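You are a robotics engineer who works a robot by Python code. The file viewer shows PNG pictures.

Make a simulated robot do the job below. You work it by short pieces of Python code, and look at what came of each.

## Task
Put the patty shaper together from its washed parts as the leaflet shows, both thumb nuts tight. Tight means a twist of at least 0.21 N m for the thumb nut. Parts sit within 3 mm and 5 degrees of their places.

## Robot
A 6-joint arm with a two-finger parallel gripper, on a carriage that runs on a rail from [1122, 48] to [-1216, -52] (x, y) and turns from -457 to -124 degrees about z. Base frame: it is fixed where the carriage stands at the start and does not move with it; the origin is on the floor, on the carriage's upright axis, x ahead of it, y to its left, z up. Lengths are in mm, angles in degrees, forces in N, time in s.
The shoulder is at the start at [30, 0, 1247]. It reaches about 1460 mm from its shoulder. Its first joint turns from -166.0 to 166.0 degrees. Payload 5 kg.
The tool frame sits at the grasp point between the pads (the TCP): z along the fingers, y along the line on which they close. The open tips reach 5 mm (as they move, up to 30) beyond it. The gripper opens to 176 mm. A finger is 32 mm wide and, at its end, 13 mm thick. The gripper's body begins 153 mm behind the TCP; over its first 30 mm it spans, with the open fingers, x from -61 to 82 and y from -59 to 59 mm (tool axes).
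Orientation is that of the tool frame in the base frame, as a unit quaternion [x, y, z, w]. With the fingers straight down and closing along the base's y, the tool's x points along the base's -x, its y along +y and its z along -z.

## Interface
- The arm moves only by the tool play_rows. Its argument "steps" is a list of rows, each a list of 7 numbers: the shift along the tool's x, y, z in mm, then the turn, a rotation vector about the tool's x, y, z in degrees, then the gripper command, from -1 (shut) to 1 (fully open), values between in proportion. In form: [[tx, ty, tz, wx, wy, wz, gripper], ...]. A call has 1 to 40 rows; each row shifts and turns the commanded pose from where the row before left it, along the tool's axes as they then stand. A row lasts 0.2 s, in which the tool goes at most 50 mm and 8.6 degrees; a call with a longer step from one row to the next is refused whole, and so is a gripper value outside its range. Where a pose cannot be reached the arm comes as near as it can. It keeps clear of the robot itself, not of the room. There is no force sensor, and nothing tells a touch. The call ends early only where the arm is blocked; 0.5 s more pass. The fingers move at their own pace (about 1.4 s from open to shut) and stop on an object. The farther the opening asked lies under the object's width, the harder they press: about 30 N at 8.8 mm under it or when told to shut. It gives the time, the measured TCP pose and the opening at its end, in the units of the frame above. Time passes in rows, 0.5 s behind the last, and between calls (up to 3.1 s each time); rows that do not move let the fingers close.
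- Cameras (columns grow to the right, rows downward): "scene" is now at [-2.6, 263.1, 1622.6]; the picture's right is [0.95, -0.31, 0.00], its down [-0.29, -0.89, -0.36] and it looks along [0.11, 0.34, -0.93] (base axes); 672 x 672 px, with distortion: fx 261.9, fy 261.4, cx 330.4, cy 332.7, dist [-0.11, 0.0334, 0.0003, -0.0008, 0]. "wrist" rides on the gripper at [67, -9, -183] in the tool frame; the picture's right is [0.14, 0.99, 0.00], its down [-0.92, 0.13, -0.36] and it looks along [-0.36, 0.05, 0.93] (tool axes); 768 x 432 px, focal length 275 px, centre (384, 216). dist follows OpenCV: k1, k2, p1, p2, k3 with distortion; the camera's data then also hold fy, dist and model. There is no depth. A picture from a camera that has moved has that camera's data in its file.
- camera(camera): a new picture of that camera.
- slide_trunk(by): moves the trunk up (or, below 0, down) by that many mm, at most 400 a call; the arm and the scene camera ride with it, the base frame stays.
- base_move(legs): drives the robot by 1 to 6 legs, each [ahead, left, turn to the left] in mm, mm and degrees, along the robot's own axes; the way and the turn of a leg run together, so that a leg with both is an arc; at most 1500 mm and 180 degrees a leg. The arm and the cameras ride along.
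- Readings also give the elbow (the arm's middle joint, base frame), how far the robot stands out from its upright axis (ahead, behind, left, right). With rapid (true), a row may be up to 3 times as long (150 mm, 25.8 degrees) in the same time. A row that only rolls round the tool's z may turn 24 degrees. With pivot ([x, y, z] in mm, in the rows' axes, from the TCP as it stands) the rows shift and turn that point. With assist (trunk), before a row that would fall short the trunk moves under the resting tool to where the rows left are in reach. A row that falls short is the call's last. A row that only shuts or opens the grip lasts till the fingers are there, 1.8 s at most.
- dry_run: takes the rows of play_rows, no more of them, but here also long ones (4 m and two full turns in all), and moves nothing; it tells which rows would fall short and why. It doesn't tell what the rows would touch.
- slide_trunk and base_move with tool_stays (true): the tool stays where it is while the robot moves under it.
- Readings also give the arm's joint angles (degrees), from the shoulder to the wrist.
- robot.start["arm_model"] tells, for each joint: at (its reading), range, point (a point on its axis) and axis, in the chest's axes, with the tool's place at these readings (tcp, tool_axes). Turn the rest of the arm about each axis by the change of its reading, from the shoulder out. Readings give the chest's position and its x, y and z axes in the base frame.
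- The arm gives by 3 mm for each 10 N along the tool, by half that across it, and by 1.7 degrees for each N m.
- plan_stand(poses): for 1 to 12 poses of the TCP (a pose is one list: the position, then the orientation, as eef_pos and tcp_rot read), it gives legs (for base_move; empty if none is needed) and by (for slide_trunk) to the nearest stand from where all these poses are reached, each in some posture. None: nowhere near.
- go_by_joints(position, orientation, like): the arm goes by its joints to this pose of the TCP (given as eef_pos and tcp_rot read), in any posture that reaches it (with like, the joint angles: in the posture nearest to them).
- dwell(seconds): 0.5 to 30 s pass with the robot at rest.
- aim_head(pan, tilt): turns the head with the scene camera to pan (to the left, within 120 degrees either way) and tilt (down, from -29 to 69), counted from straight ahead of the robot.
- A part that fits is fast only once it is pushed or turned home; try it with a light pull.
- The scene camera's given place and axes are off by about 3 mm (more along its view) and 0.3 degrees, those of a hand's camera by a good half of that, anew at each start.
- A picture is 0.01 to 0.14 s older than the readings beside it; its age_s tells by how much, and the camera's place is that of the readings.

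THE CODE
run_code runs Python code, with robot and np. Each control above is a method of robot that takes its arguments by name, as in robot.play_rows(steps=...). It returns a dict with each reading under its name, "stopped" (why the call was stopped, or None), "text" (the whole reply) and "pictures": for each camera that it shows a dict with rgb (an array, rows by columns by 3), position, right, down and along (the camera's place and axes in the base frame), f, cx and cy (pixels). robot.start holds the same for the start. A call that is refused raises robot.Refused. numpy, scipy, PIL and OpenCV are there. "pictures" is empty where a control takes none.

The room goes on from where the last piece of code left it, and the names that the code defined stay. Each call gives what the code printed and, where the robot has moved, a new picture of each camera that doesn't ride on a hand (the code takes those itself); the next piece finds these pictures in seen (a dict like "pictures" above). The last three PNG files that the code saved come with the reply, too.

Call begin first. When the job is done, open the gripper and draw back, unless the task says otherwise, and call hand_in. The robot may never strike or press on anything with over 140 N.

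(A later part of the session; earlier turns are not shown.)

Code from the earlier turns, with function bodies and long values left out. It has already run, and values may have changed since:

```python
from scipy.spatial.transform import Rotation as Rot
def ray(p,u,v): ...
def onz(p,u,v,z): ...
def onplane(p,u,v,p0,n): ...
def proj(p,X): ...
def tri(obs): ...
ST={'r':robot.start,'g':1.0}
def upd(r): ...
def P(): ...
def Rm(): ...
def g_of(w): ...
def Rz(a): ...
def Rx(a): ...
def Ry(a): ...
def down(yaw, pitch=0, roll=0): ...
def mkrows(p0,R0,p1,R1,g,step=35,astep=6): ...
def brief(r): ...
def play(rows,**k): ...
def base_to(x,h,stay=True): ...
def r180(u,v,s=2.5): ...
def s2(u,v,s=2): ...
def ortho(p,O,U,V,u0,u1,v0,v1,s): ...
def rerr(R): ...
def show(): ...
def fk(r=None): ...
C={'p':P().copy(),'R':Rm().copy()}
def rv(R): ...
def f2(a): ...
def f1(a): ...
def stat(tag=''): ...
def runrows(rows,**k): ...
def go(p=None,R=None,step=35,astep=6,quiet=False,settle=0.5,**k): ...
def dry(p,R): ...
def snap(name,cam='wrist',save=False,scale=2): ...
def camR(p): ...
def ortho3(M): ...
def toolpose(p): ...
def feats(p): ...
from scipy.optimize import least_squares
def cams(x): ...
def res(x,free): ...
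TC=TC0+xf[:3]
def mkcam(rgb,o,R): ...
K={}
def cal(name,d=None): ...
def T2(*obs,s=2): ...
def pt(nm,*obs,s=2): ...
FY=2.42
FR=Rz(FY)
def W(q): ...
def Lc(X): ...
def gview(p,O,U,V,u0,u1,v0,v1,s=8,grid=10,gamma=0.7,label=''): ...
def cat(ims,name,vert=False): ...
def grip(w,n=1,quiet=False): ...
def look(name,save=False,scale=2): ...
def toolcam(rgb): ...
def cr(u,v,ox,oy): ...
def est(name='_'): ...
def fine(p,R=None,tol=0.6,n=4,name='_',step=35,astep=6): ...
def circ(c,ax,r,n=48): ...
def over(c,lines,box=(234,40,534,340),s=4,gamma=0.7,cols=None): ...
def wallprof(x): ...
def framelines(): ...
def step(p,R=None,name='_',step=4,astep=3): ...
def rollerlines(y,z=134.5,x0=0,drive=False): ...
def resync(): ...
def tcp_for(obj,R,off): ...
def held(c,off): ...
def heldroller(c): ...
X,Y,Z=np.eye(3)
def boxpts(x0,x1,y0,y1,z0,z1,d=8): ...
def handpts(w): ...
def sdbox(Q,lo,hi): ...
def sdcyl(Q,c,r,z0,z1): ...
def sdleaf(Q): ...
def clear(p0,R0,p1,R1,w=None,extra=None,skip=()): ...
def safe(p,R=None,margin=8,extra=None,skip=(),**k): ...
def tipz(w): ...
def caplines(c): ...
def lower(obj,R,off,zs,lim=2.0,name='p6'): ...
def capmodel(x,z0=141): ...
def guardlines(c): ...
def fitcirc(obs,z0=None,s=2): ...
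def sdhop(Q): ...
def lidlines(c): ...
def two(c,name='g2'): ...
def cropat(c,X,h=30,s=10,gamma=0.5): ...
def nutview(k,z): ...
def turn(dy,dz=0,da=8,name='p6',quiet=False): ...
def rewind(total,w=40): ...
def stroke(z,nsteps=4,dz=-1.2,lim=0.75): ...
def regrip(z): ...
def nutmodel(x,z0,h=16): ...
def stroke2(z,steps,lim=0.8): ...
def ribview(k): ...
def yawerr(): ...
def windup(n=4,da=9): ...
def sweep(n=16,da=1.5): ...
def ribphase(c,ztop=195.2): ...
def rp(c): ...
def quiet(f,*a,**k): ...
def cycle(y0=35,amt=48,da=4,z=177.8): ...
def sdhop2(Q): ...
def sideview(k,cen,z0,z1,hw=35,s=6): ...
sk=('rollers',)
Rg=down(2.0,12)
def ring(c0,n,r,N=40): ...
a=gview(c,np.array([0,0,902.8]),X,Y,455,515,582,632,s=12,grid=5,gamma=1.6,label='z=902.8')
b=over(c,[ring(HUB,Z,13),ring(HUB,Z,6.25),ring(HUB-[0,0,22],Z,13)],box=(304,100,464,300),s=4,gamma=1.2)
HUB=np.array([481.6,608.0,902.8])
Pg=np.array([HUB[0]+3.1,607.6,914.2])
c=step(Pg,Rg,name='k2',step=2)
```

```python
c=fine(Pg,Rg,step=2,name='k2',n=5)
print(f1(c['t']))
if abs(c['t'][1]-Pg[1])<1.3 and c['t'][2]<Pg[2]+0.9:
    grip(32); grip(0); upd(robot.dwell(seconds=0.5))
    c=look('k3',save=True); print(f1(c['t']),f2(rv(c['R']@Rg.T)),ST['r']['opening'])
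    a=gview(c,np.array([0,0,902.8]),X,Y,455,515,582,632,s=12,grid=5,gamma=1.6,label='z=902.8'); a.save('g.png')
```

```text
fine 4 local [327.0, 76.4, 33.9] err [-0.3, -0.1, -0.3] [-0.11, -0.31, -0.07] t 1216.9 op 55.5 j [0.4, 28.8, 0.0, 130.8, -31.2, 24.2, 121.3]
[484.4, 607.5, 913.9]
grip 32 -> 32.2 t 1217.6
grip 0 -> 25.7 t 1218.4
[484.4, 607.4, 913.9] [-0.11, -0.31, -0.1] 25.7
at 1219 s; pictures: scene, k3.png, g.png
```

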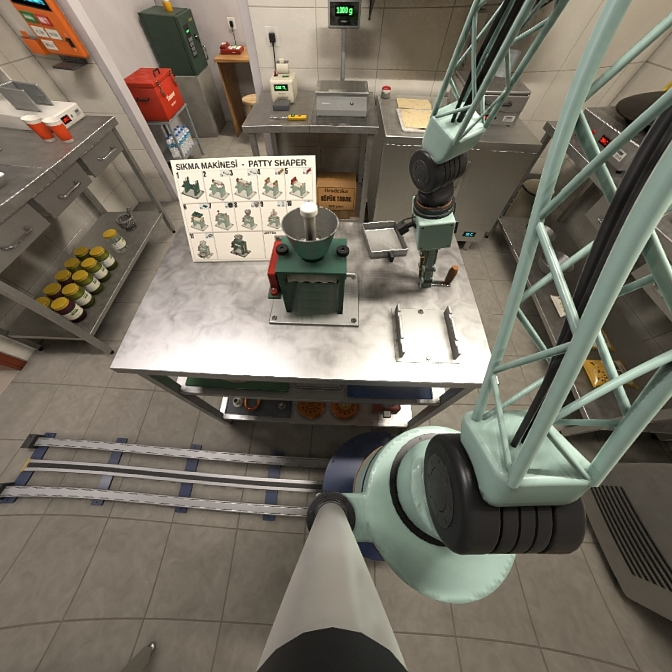

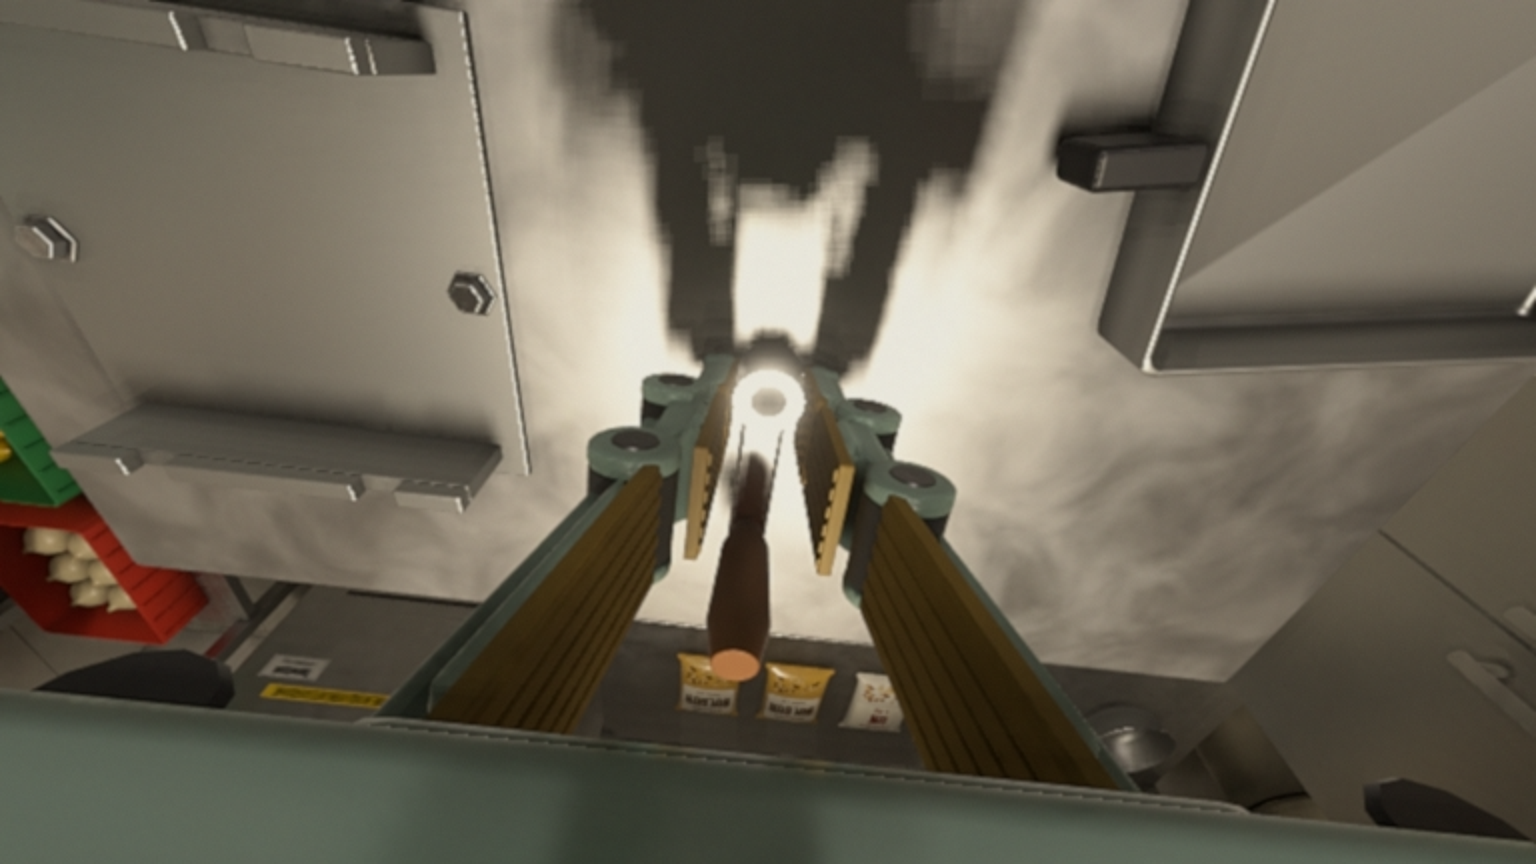

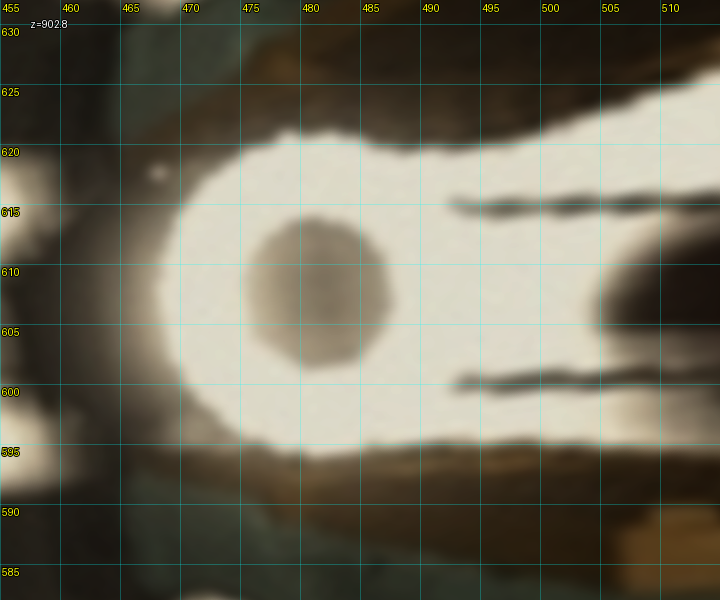

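```python
c=K['k3']
HUB=np.array([481.4,607.6,902.8])
HT=onz(c,*s2(735,664),880.7+75.6); print('handle top',f1(HT))
ang=np.degrees(np.arctan2(HT[1]-HUB[1],HT[0]-HUB[0])); print('arm dir',ang)
# crank frame: origin hub top centre, x along arm, z along bore (outward)
Rk=Rz(ang); KO=c['R'].T@(HUB-c['t']); KR=c['R'].T@Rk; print(f1(KO),np.round(KR,3))
C['p']=c['t'].copy(); C['R']=c['R'].copy()
piv=HUB+Rk@np.array([90,0,-22.1]); ax=Rk[:,1]
p0,R0=C['p'].copy(),C['R'].copy()
rows=[];pp,RR=p0,R0
for a,l in [(3,1),(9,2.5),(16,3),(24,3),(32,3),(40,3),(48,4),(56,8),(64,18),(72,32),(79,45),(84,55)]:
    Q=Rot.from_rotvec(ax*np.radians(a)).as_matrix()
    p=piv+Q@(p0-piv)+[-max(0,a-48)*1.0,0,l]; R=Q@R0
    print(a,f1(p),clear(pp,RR,p,R))
    rows+=mkrows(pp,RR,p,R,ST['g'],45,8.5); pp,RR=p,R
print(robot.dry_run(steps=rows)['text'])
```

```text
handle top [562.3, 610.9, 956.3]
arm dir 2.3216970528588763
[5.3, 0.3, 10.2] [[-1.   0.  -0.2]
 [ 0.   1.  -0. ]
 [ 0.2 -0.  -1. ]]
3 [486.3, 607.5, 919.4] {'table': 2, 'tray': 43, 'rack': 63}
9 [490.7, 607.6, 929.6] {'table': 8, 'tray': 43, 'rack': 65}
16 [496.9, 607.9, 939.6] {'table': 20, 'tray': 47, 'rack': 66}
24 [505.4, 608.2, 949.4] {'table': 30, 'tray': 54, 'rack': 69}
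32 [515.2, 608.6, 957.9] {'table': 38, 'tray': 62, 'rack': 71}
40 [526.1, 609.1, 965.0] {'table': 45, 'tray': 68, 'rack': 74}
48 [537.8, 609.6, 971.5] {'table': 52, 'tray': 76, 'rack': 76}
56 [542.2, 610.1, 979.4] {'table': 59, 'rack': 78, 'tray': 86}
64 [547.0, 610.6, 991.4] {'table': 67, 'rack': 82, 'tray': 94}
72 [552.0, 611.1, 1005.7] {'table': 81, 'rack': 88, 'tray': 103}
79 [556.3, 611.6, 1017.4] {'rack': 97, 'table': 97, 'tray': 112}
84 [559.2, 611.9, 1025.7] {'rack': 104, 'table': 111, 'tray': 122}
every row is in reach
at 1219 s; pictures: scene
```

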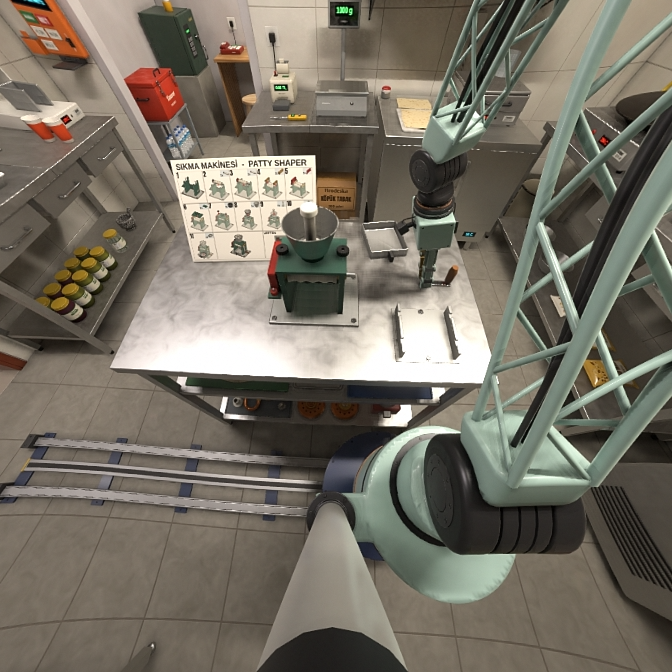

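```python
rows=[];pp,RR=p0,R0
for a,l in [(3,1),(9,2.5),(16,3),(24,3),(32,3),(40,3),(48,4),(56,8),(64,18),(72,32),(79,45),(84,55)]:
    Q=Rot.from_rotvec(ax*np.radians(a)).as_matrix()
    p=piv+Q@(p0-piv)+[-max(0,a-48)*1.0,0,l]; R=Q@R0
    rows+=mkrows(pp,RR,p,R,ST['g'],45,4.2); pp,RR=p,R
runrows(rows); upd(robot.dwell(seconds=0.5)); stat()
c=look('k4',save=True)
def cklines(KO,KR):
    f=lambda q: KO+KR@np.array(q,float); n=KR[:,2]
    return [ring(f([0,0,0]),n,13),ring(f([0,0,0]),n,6.25),ring(f([0,0,-22]),n,13),ring(f([80.9,0,53.5]),n,7.5),np.array([f([12,9,-16]),f([80,9,-16])]),np.array([f([12,-9,-16]),f([80,-9,-16])])]
cat([over(toolcam(K[k]['rgb']),cklines(KO,KR),box=(324,150,444,350),s=5,gamma=0.8) for k in ('k3','k4')],'g')
```

```text
t 1224.5 C [559.2, 611.9, 1025.7] d [0.8, -1.9, -0.9] dfk [1.2, -3.4, -1.3] dR [-0.07, 0.09, 0.23] op 25.7 j [40.9, 44.8, 0.0, 112.6, 47.8, 86.6, 17.8]
at 1224 s; pictures: scene, k4.png, g.png
```

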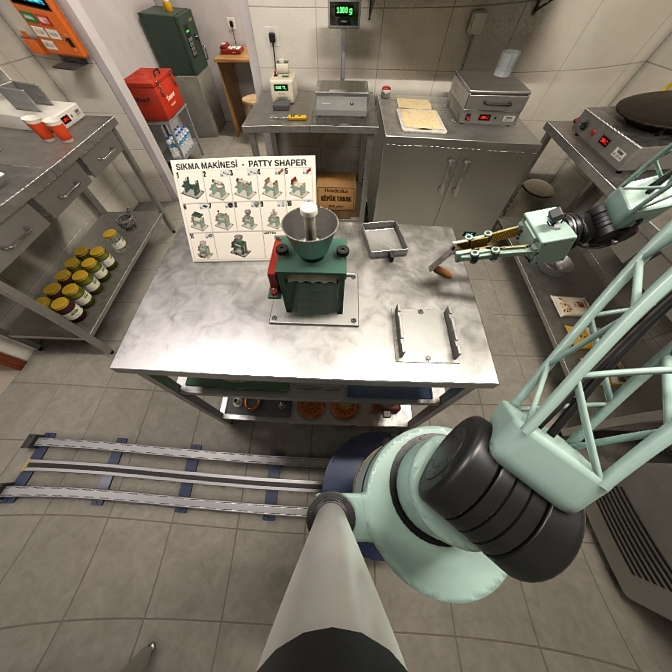

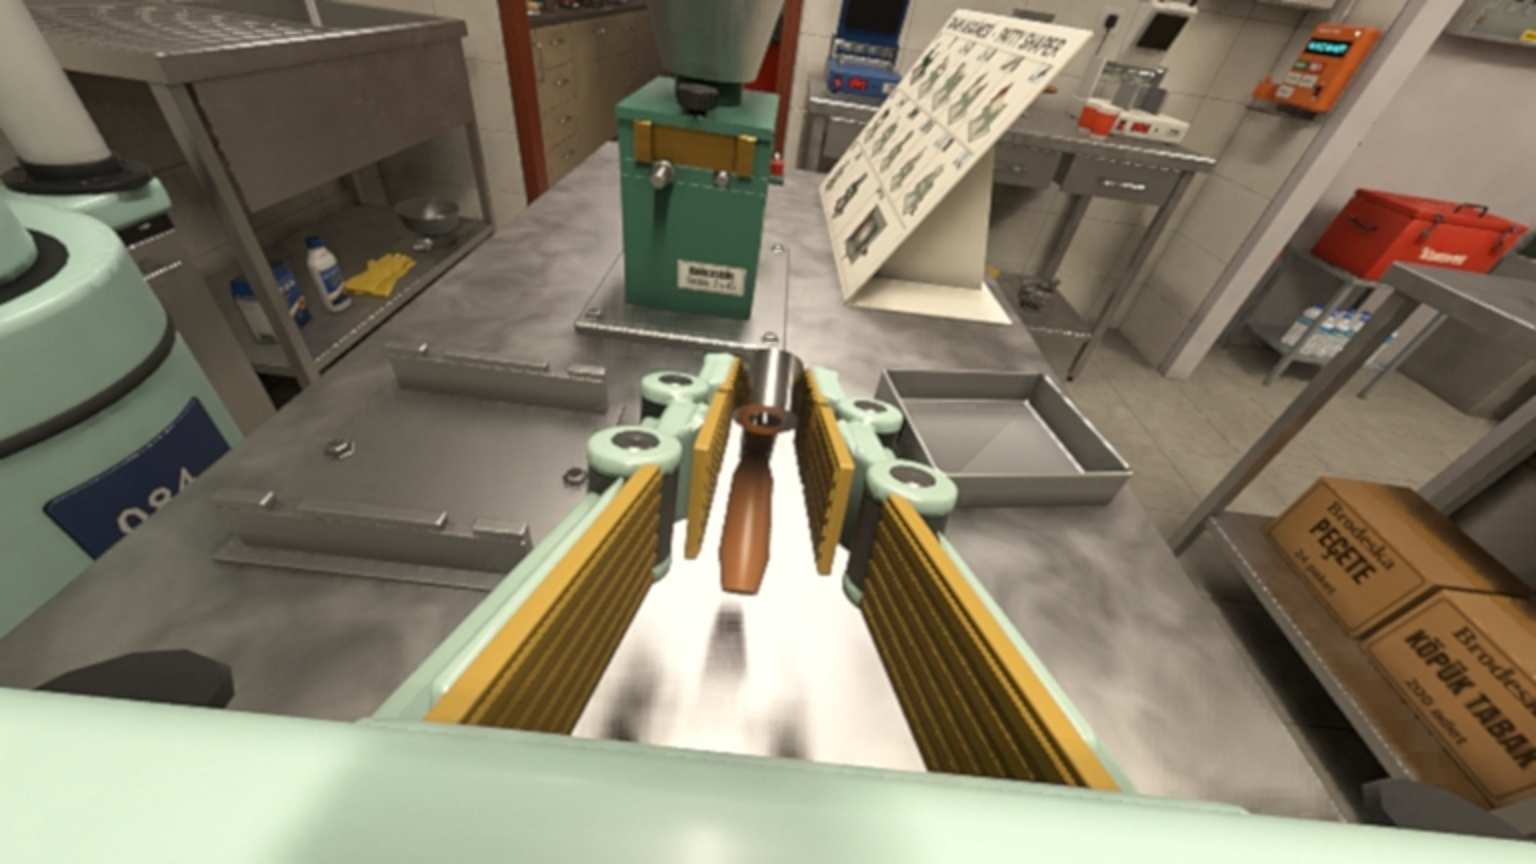

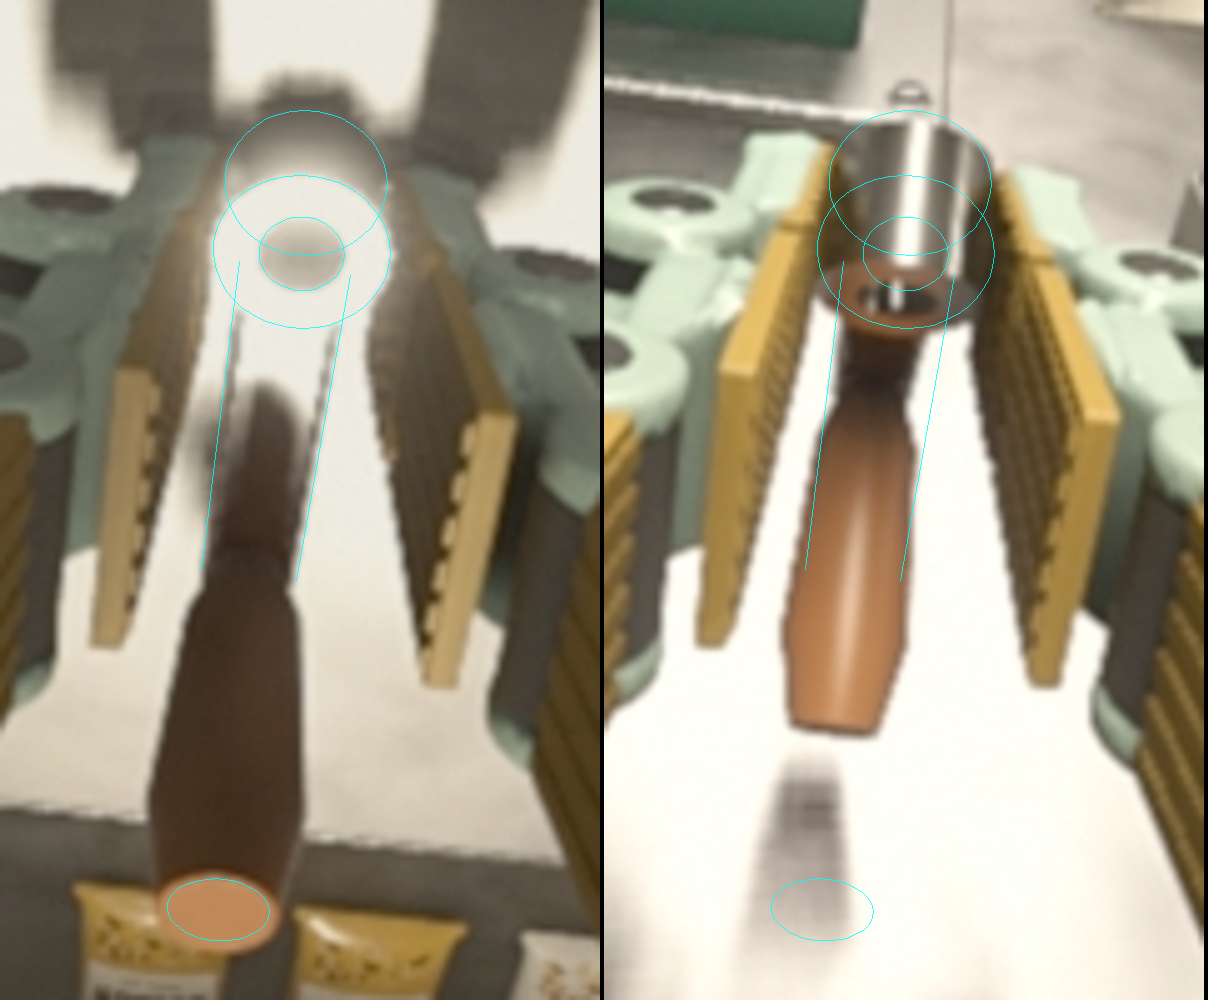

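```python
def ckpose(dx,dz,th,dy=0):
    # rotation about tool y by th round the hub's outer-face centre, shifted
    return KO+np.array([dx,dy,dz]), Ry(th)@KR
prof=[(-22,0),(-16,7),(-2,11),(35,12.3),(53.5,9)]
def cklines2(O,R):
    f=lambda q: O+R@np.array(q,float); n=R[:,2]
    L=[ring(f([0,0,0]),n,13),ring(f([0,0,0]),n,6.25),ring(f([0,0,-22]),n,13),ring(f([80.9,0,53.5]),n,9)]
    L+=[np.array([f([12,9,-16]),f([80,9,-16])]),np.array([f([12,-9,-16]),f([80,-9,-16])])]
    return L
def ckfit(name,face,hend,far=None):
    tc=toolcam(K[name]['rgb'])
    def res(x):
        O,R=ckpose(*x[:3],x[3])
        r=[*(proj(tc,O)[0]-face),*(proj(tc,O+R@[80.9,0,53.5])[0]-hend)]
        if far is not None:
            q=proj(tc,ring(O+R@[0,0,-22],R[:,2],13,200)); r.append(q[:,1].min()-far)
        r.append((x[1]-0.5)*0.1)
        return r
    s=least_squares(res,[0,0,30,0]); print(f2(s.x),f2(s.fun)); return s.x
def px(u,v,box=(324,150),s=5): return np.array([(u+.5)/s-.5+box[0],(v+.5)/s-.5+box[1]])
x=ckfit('k4',px(897-604,298),px(834-604,728),px(0,117)[1])
O,R=ckpose(*x[:3],x[3]); c=K['k4']; print('bore dir world',f2(c['R']@R[:,2]),'theta',np.degrees(np.arctan2((c['R']@R[:,2])[0],(c['R']@R[:,2])[2])))
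a=over(toolcam(c['rgb']),cklines2(O,R),box=(324,150,444,350),s=5,gamma=0.8)
sc=seen['scene']; Lw=[L@c['R'].T+c['t'] for L in cklines2(O,R)]
b=over(sc,Lw,box=(410,220,490,300),s=10,gamma=0.8)
cat([a,b],'g')
```

```text
[-5.07, -4.39, 35.05, -0.26] [0.38, -0.29, -0.49, -0.05, 0.31, -0.49]
bore dir world [0.87, 0.03, -0.49] theta 119.1942544281856
at 1224 s; pictures: g.png
```

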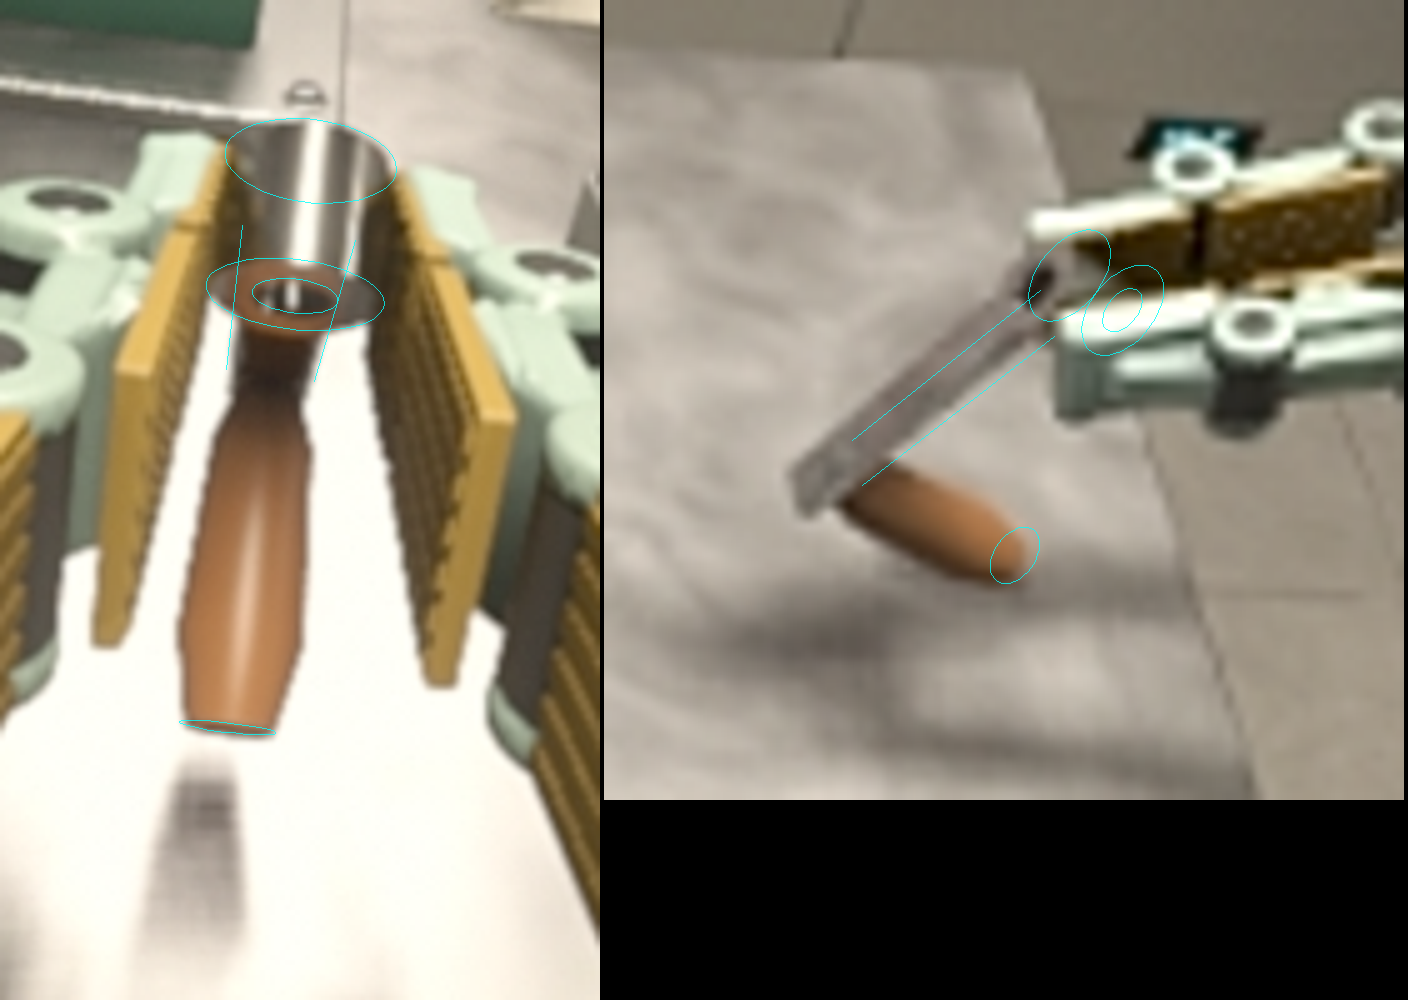

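```python
def theta(c,R): v=FR.T@c['R']@R[:,2]; return np.degrees(np.arctan2(v[0],v[2]))
hub0=K['k4']['t']+K['k4']['R']@O
names=[]
for i,pt_ in enumerate([-62,-52,-42]):
    Rn=down(FY,pt_); go(hub0-Rn@O,Rn,astep=2.5,quiet=True); c=look('k5%d'%i); names.append('k5%d'%i)
    print(pt_,ST['r']['opening'],ST['r']['joint angles'],theta(c,R))
upd(robot.dwell(seconds=2)); c=look('k53'); names.append('k53')
cat([over(toolcam(K[k]['rgb']),cklines2(O,R),box=(344,150,424,350),s=4.5,gamma=0.8) for k in names],'g')
```

```text
-62 25.7 [39.6, 40.1, 0.0, 114.2, 45.7, 79.3, 20.7] 109.55413523454452
-52 25.7 [37.5, 35.3, 0.0, 115.8, 43.0, 71.5, 24.3] 99.55100176387036
-42 25.7 [34.6, 30.9, 0.0, 117.6, 39.4, 63.7, 29.4] 89.64870192304735
at 1232 s; pictures: scene, g.png
```

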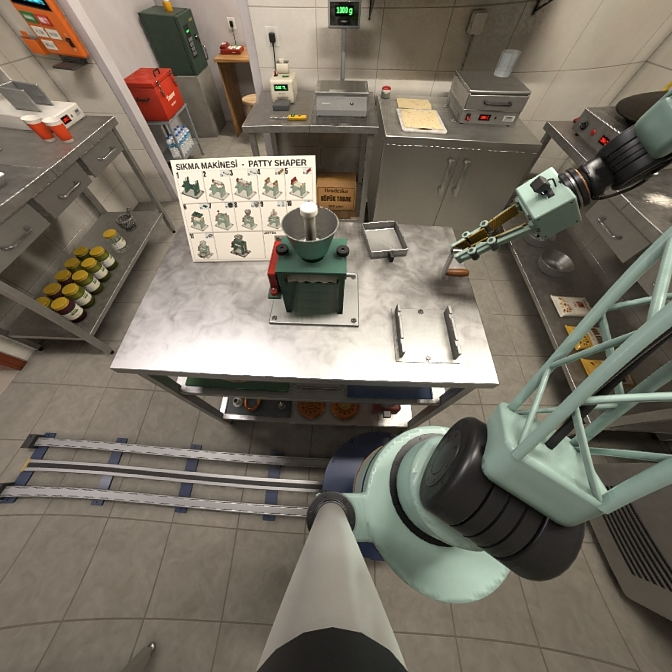

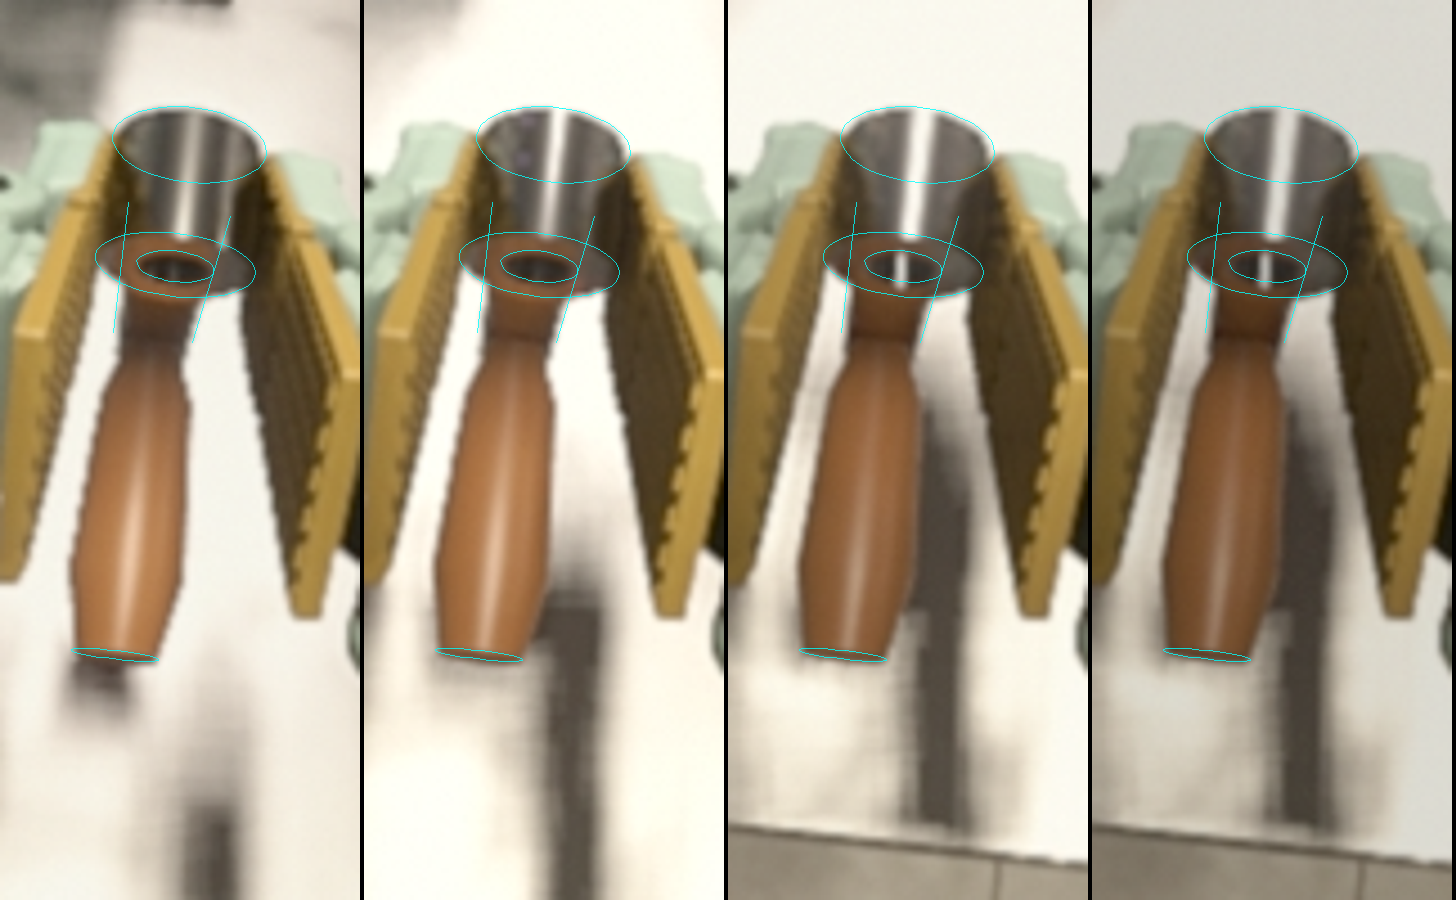

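```python
sc=seen['scene']; print(f1(sc['position']),f2(sc['along']))
Rk_=down(FY,-42)
for p in [(280,400,1250),(260,380,1350),(250,350,1300),(300,350,1200),(250,320,1400)]:
    print(p,clear(C['p'],C['R'],np.array(p,float),Rk_)); dry(p,Rk_)
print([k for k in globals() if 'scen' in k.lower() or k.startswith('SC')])
```

```text
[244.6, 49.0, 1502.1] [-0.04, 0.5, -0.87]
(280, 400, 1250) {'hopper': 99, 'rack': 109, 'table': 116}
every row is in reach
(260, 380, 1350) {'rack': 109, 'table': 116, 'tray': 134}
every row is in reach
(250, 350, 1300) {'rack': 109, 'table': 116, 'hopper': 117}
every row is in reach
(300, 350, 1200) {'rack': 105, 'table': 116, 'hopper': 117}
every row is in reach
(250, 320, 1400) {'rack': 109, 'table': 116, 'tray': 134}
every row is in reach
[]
at 1232 s; pictures: scene
```

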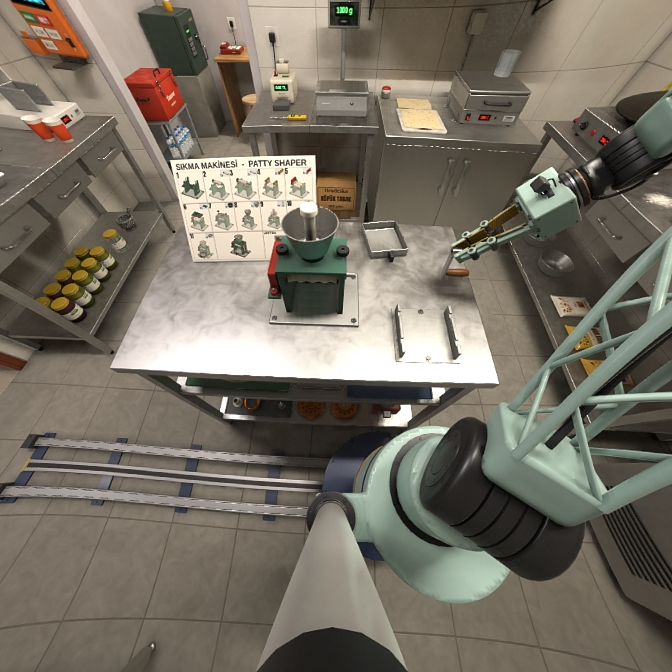

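```python
Rk_=down(FY,-42)
safe([440,440,1200],Rk_,step=30)
dry([300,320,1480],Rk_)
safe([300,320,1480],Rk_,step=30)
upd(robot.aim_head(pan=-15,tilt=5))
upd(robot.dwell(seconds=0.5))
def scn(): return robot.camera(camera='scene')['pictures']['scene']
def fingerlines(w=25.7,t=29):
    L=[]
    for s in (-1,1):
        for y in (w/2,w/2+13):
            L.append(np.array([[-16,s*y,t-30],[-16,s*y,t],[16,s*y,t],[16,s*y,t-30]])+[0,0.3,0])
    return L
def sview(sc,c,O,R,half=45,s=10):
    q=proj(sc,c['t']+c['R']@O+[0,0,-25])[0]; box=(int(q[0]-half),int(q[1]-half*1.5),int(q[0]+half+30),int(q[1]+half*1.6))
    Lw=[L@c['R'].T+c['t'] for L in cklines2(O,R)+fingerlines()]
    return over(sc,Lw,box=box,s=s,gamma=0.8,cols=[(0,255,255,160)]*6+[(255,255,0,160)]*4),over(sc,[],box=box,s=s,gamma=0.8),box
c=look('k6'); S6=scn(); a,b,box6=sview(S6,c,O,R,s=7); cat([a,b],'g'); print(f1(S6['position']),box6)
```

```text
-> [440.0, 440.0, 1200.0] {'rack': 109, 'table': 116, 'tray': 134} [32.2, 4.6, 0.0, 132.3, 37.7, 71.7, 38.5]
every row is in reach
-> [300.0, 320.0, 1480.0] {'hopper': 193, 'nutR': 203, 'rollers': 207} [18.7, -20.5, 0.0, 117.5, 40.3, 95.7, 73.0]
[259.2, 74.8, 1556.7] (299, 268, 419, 407)
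at 1240 s; pictures: scene, g.png
```

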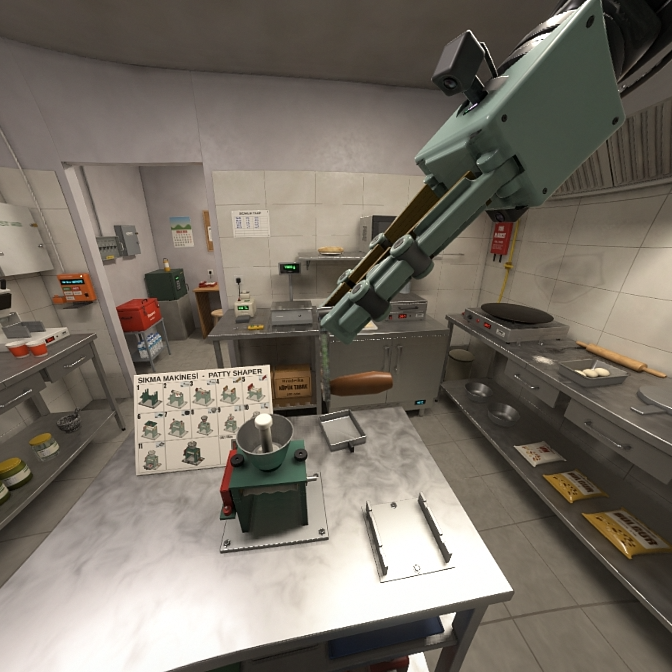

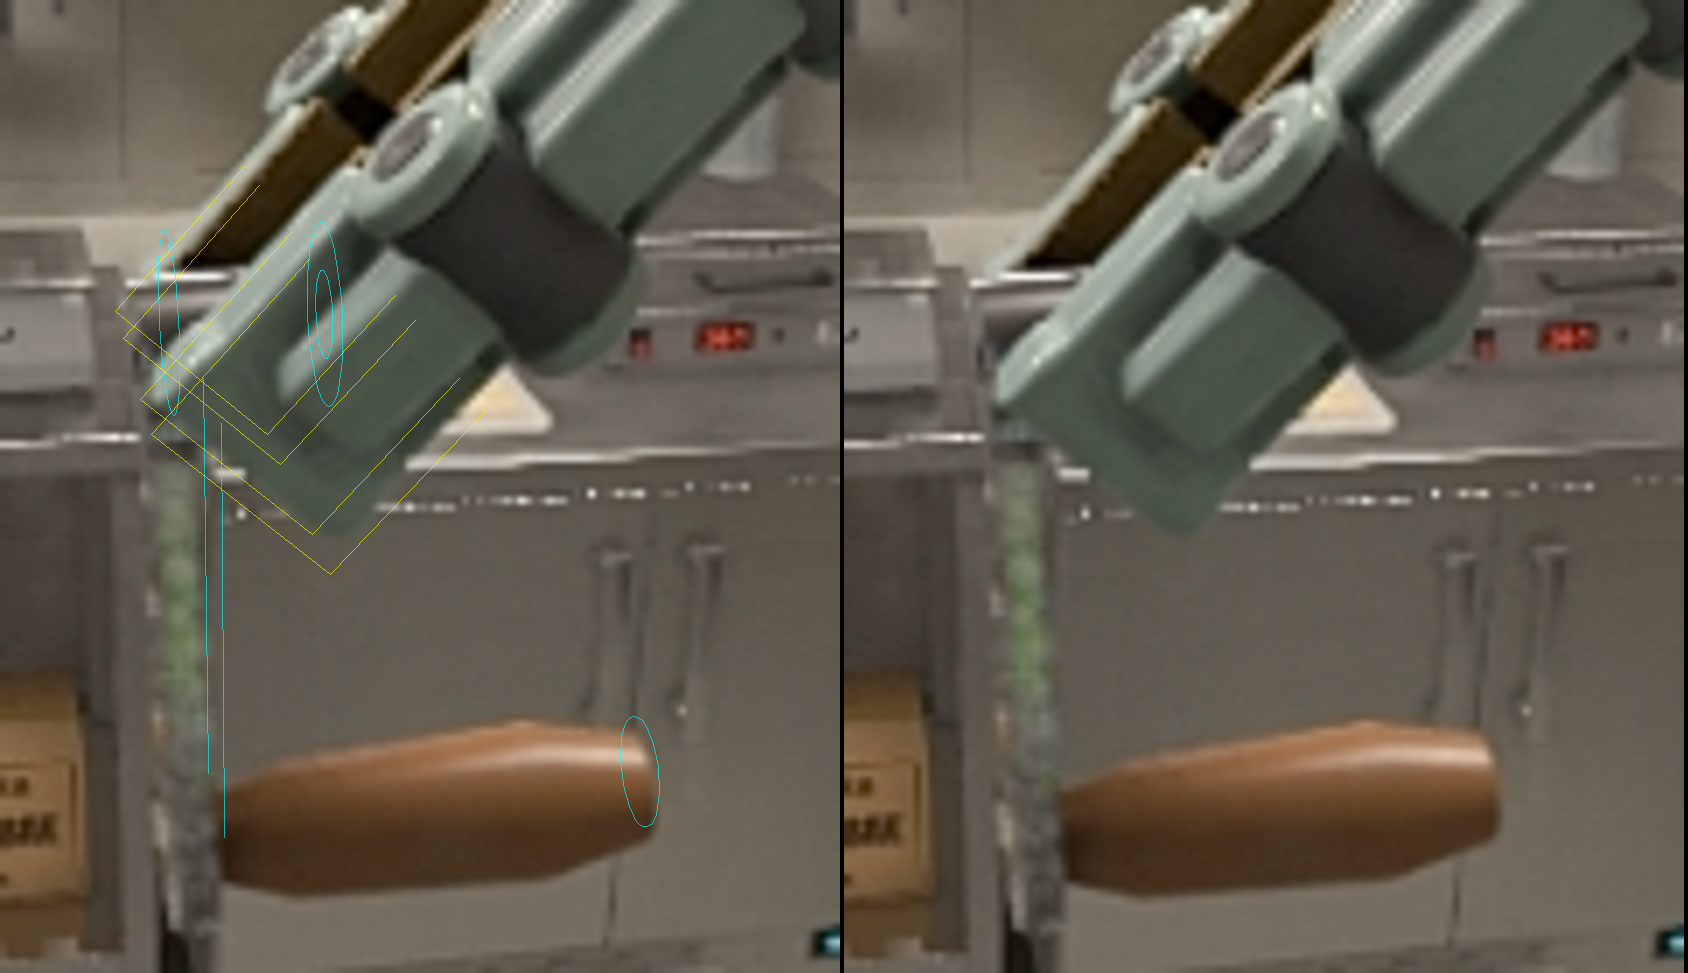

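```python
x0=x.copy(); rayd=(O-TC)/np.linalg.norm(O-TC)
O=O+rayd*7.5; print(f1(O))
d=dry([310,310,1545],Rk_)
if 'every row' in d['text']:
    safe([310,310,1545],Rk_,step=20); c=look('k7'); S7=scn()
    a,b,box7=sview(S7,c,O,R,s=7); cat([a,b],'g'); print(box7)
for yw in (20,35,50):
    for z in (1545,1480,1400):
        print(yw,z); dry([340,310,z],down(FY+yw,-42))
```

```text
[-2.3, 0.4, 12.8]
would fall short: row 1, 2 (row 1: the arm would meet the robot's body; short by 11.0 mm and 0.0 degrees; no clear posture reaches the last pose from here; it does with the tool turned by [-11.0, -1.0, 10.0] degrees about the base axes; with assist the robot looks for a place from which the rows are in reach)
20 1545
would fall short: row 1, 2, 3 (row 1: the arm would meet the robot's body; short by 22.0 mm and 6.0 degrees; the last pose is in reach with the trunk moved by -50.0 mm; with assist the robot looks for a place from which the rows are in reach)
20 1480
would fall short: row 1, 2, 3 (row 1: the arm would meet the robot's body; short by 12.0 mm and 6.0 degrees; the last pose is in reach with the trunk moved by 150.0 mm; with assist the robot looks for a place from which the rows are in reach)
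20 1400
would fall short: row 1, 2, 3 (row 1: the arm would meet the robot's body; short by 26.0 mm and 6.0 degrees; the last pose is in reach with the trunk moved by 100.0 mm; with assist the robot looks for a place from which the rows are in reach)
35 1545
would fall short: row 1, 2, 3, 4, 5 (row 1: the arm would meet the robot's body; short by 12.0 mm and 6.0 degrees; the last pose is in reach with the trunk moved by 50.0 mm; with assist the robot looks for a place from which the rows are in reach)
35 1480
would fall short: row 1, 2, 3, 4, 5 (row 1: the arm would meet the robot's body; short by 7.0 mm and 6.0 degrees; another posture of the arm reaches the last pose; with assist the robot looks for a place from which the rows are in reach)
35 1400
would fall short: row 1, 2, 3, 4, 5 (row 1: the arm would meet the robot's body; short by 15.0 mm and 6.0 degrees; another posture of the arm reaches the last pose; with assist the robot looks for a place from which the rows are in reach)
50 1545
would fall short: row 6, 7 (row 6: joint 5 at its end (1 is at the shoulder); short by 10.0 mm and 6.0 degrees; the last pose is in reach with the trunk moved by 100.0 mm; with assist the robot looks for a place from which the rows are in reach)
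50 1480
every row is in reach
50 1400
every row is in reach
at 1240 s; pictures: scene
```

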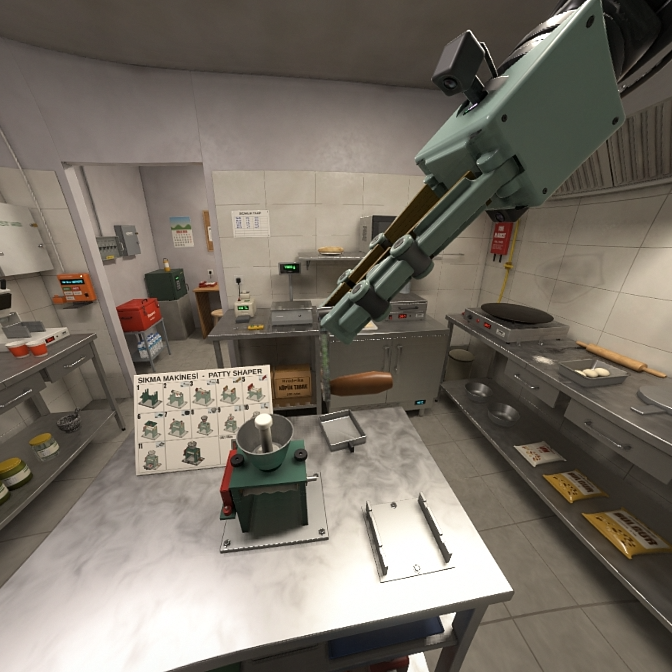

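```python
Ry50=down(FY+50,-42)
d=dry([335,320,1480],Ry50)
if 'every row' in d['text']:
    safe([335,320,1480],Ry50,step=20,astep=4); upd(robot.dwell(seconds=0.5)); c=look('k7'); S7=scn()
    q=proj(S7,c['t']+c['R']@O)[0]; box7=(int(q[0]-40),int(q[1]-40),int(q[0]+35),int(q[1]+45))
    Lw=[L@c['R'].T+c['t'] for L in cklines2(O,R)+[ring(O+R@[0,0,-22],R[:,2],6.25)]+fingerlines()]
    cat([over(S7,Lw,box=box7,s=11,gamma=0.6,cols=[(0,255,255,160)]*7+[(255,255,0,160)]*4),over(S7,[],box=box7,s=11,gamma=0.6)],'g'); print(box7)
```

```text
every row is in reach
-> [335.0, 320.0, 1480.0] {'tamper': 330, 'hopper': 337, 'nutR': 409} [6.8, -6.1, 0.0, 106.4, 25.1, 113.8, 38.3]
(338, 280, 413, 365)
at 1244 s; pictures: scene, g.png
```

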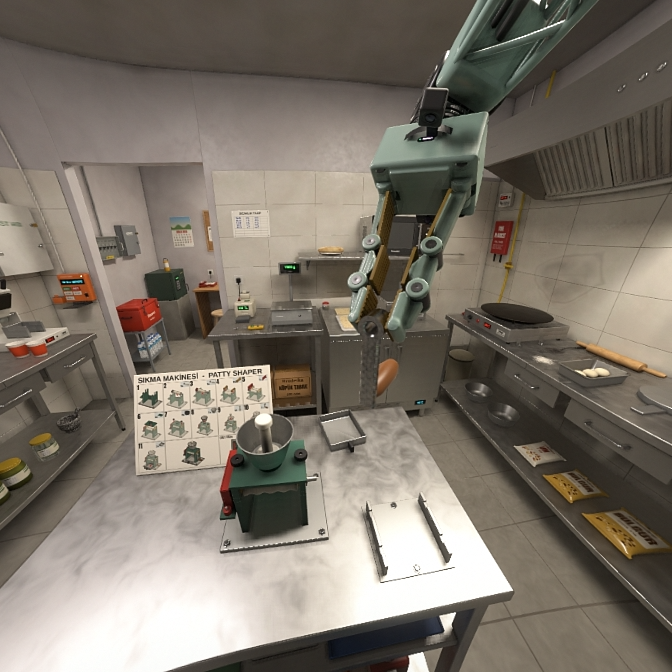

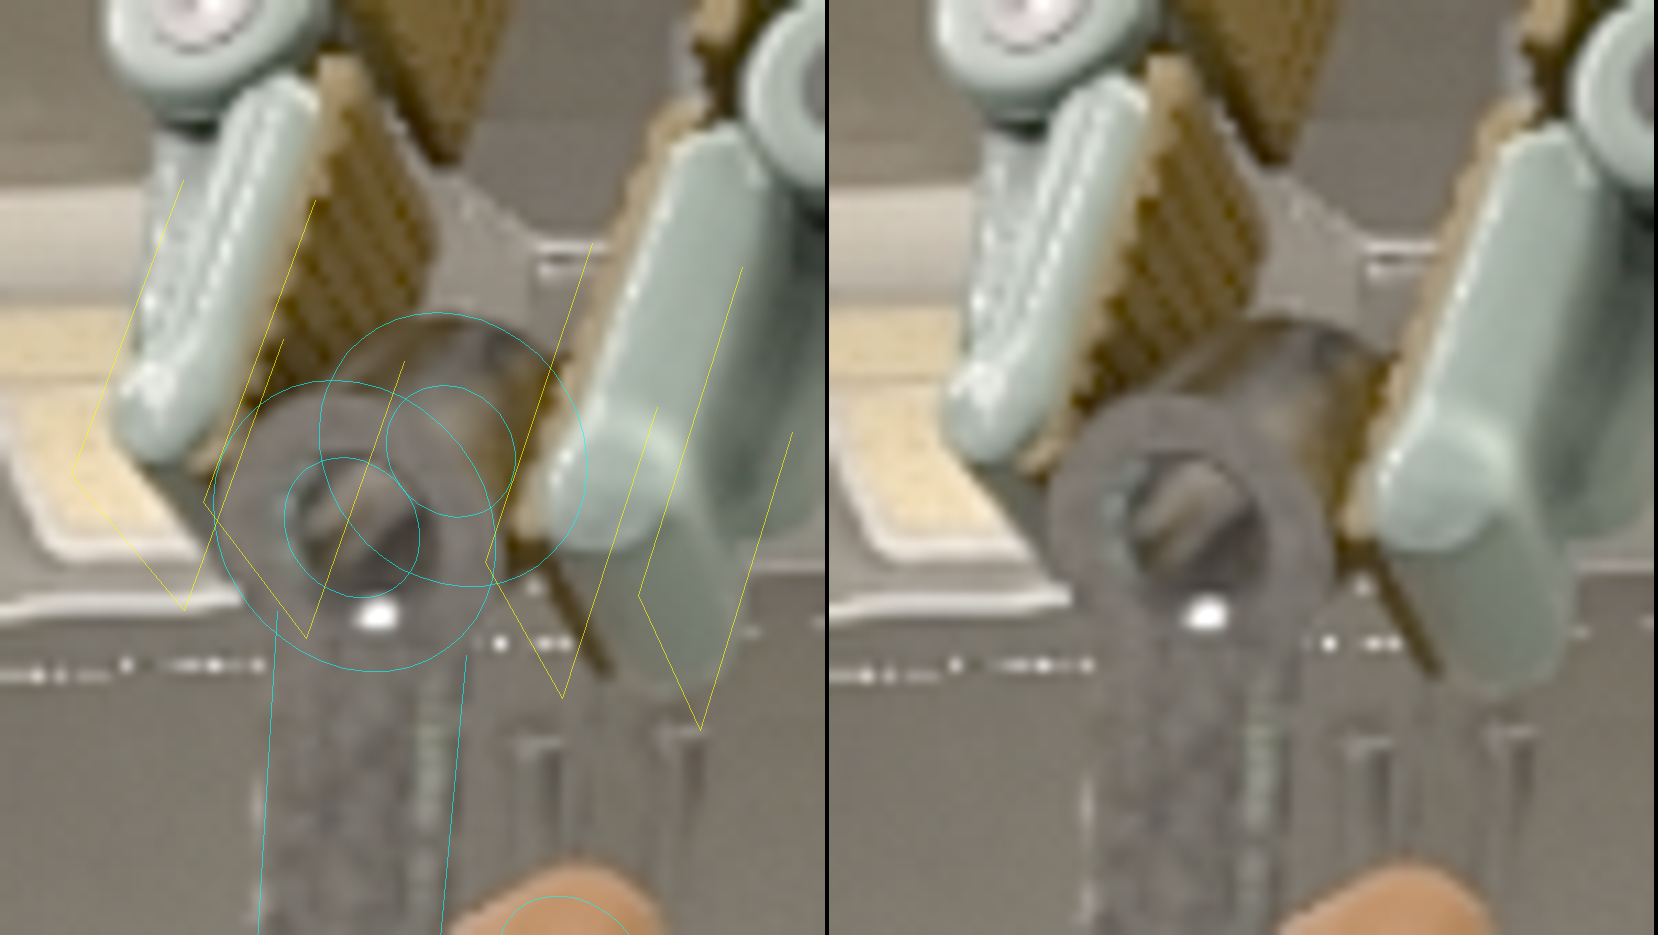

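```python
tc=toolcam(K['k7']['rgb'])
a=over(tc,[],box=(344,160,424,310),s=7,gamma=0.7)
tc6=toolcam(K['k6']['rgb'])
b=over(tc6,[],box=(344,160,424,310),s=7,gamma=0.7)
PL=[np.array([[16,s*12.85+0.3,z0],[16,s*12.85+0.3,29],[-16,s*12.85+0.3,29]]) for s in (-1,1) for z0 in (-20,)]
O2=O+rayd*2
cc=over(toolcam(K['k53']['rgb']),cklines2(O2,R)[:4]+PL,box=(344,160,424,310),s=7,gamma=0.7)
cat([a,b,cc],'g')
```

```text
at 1244 s; pictures: g.png
```

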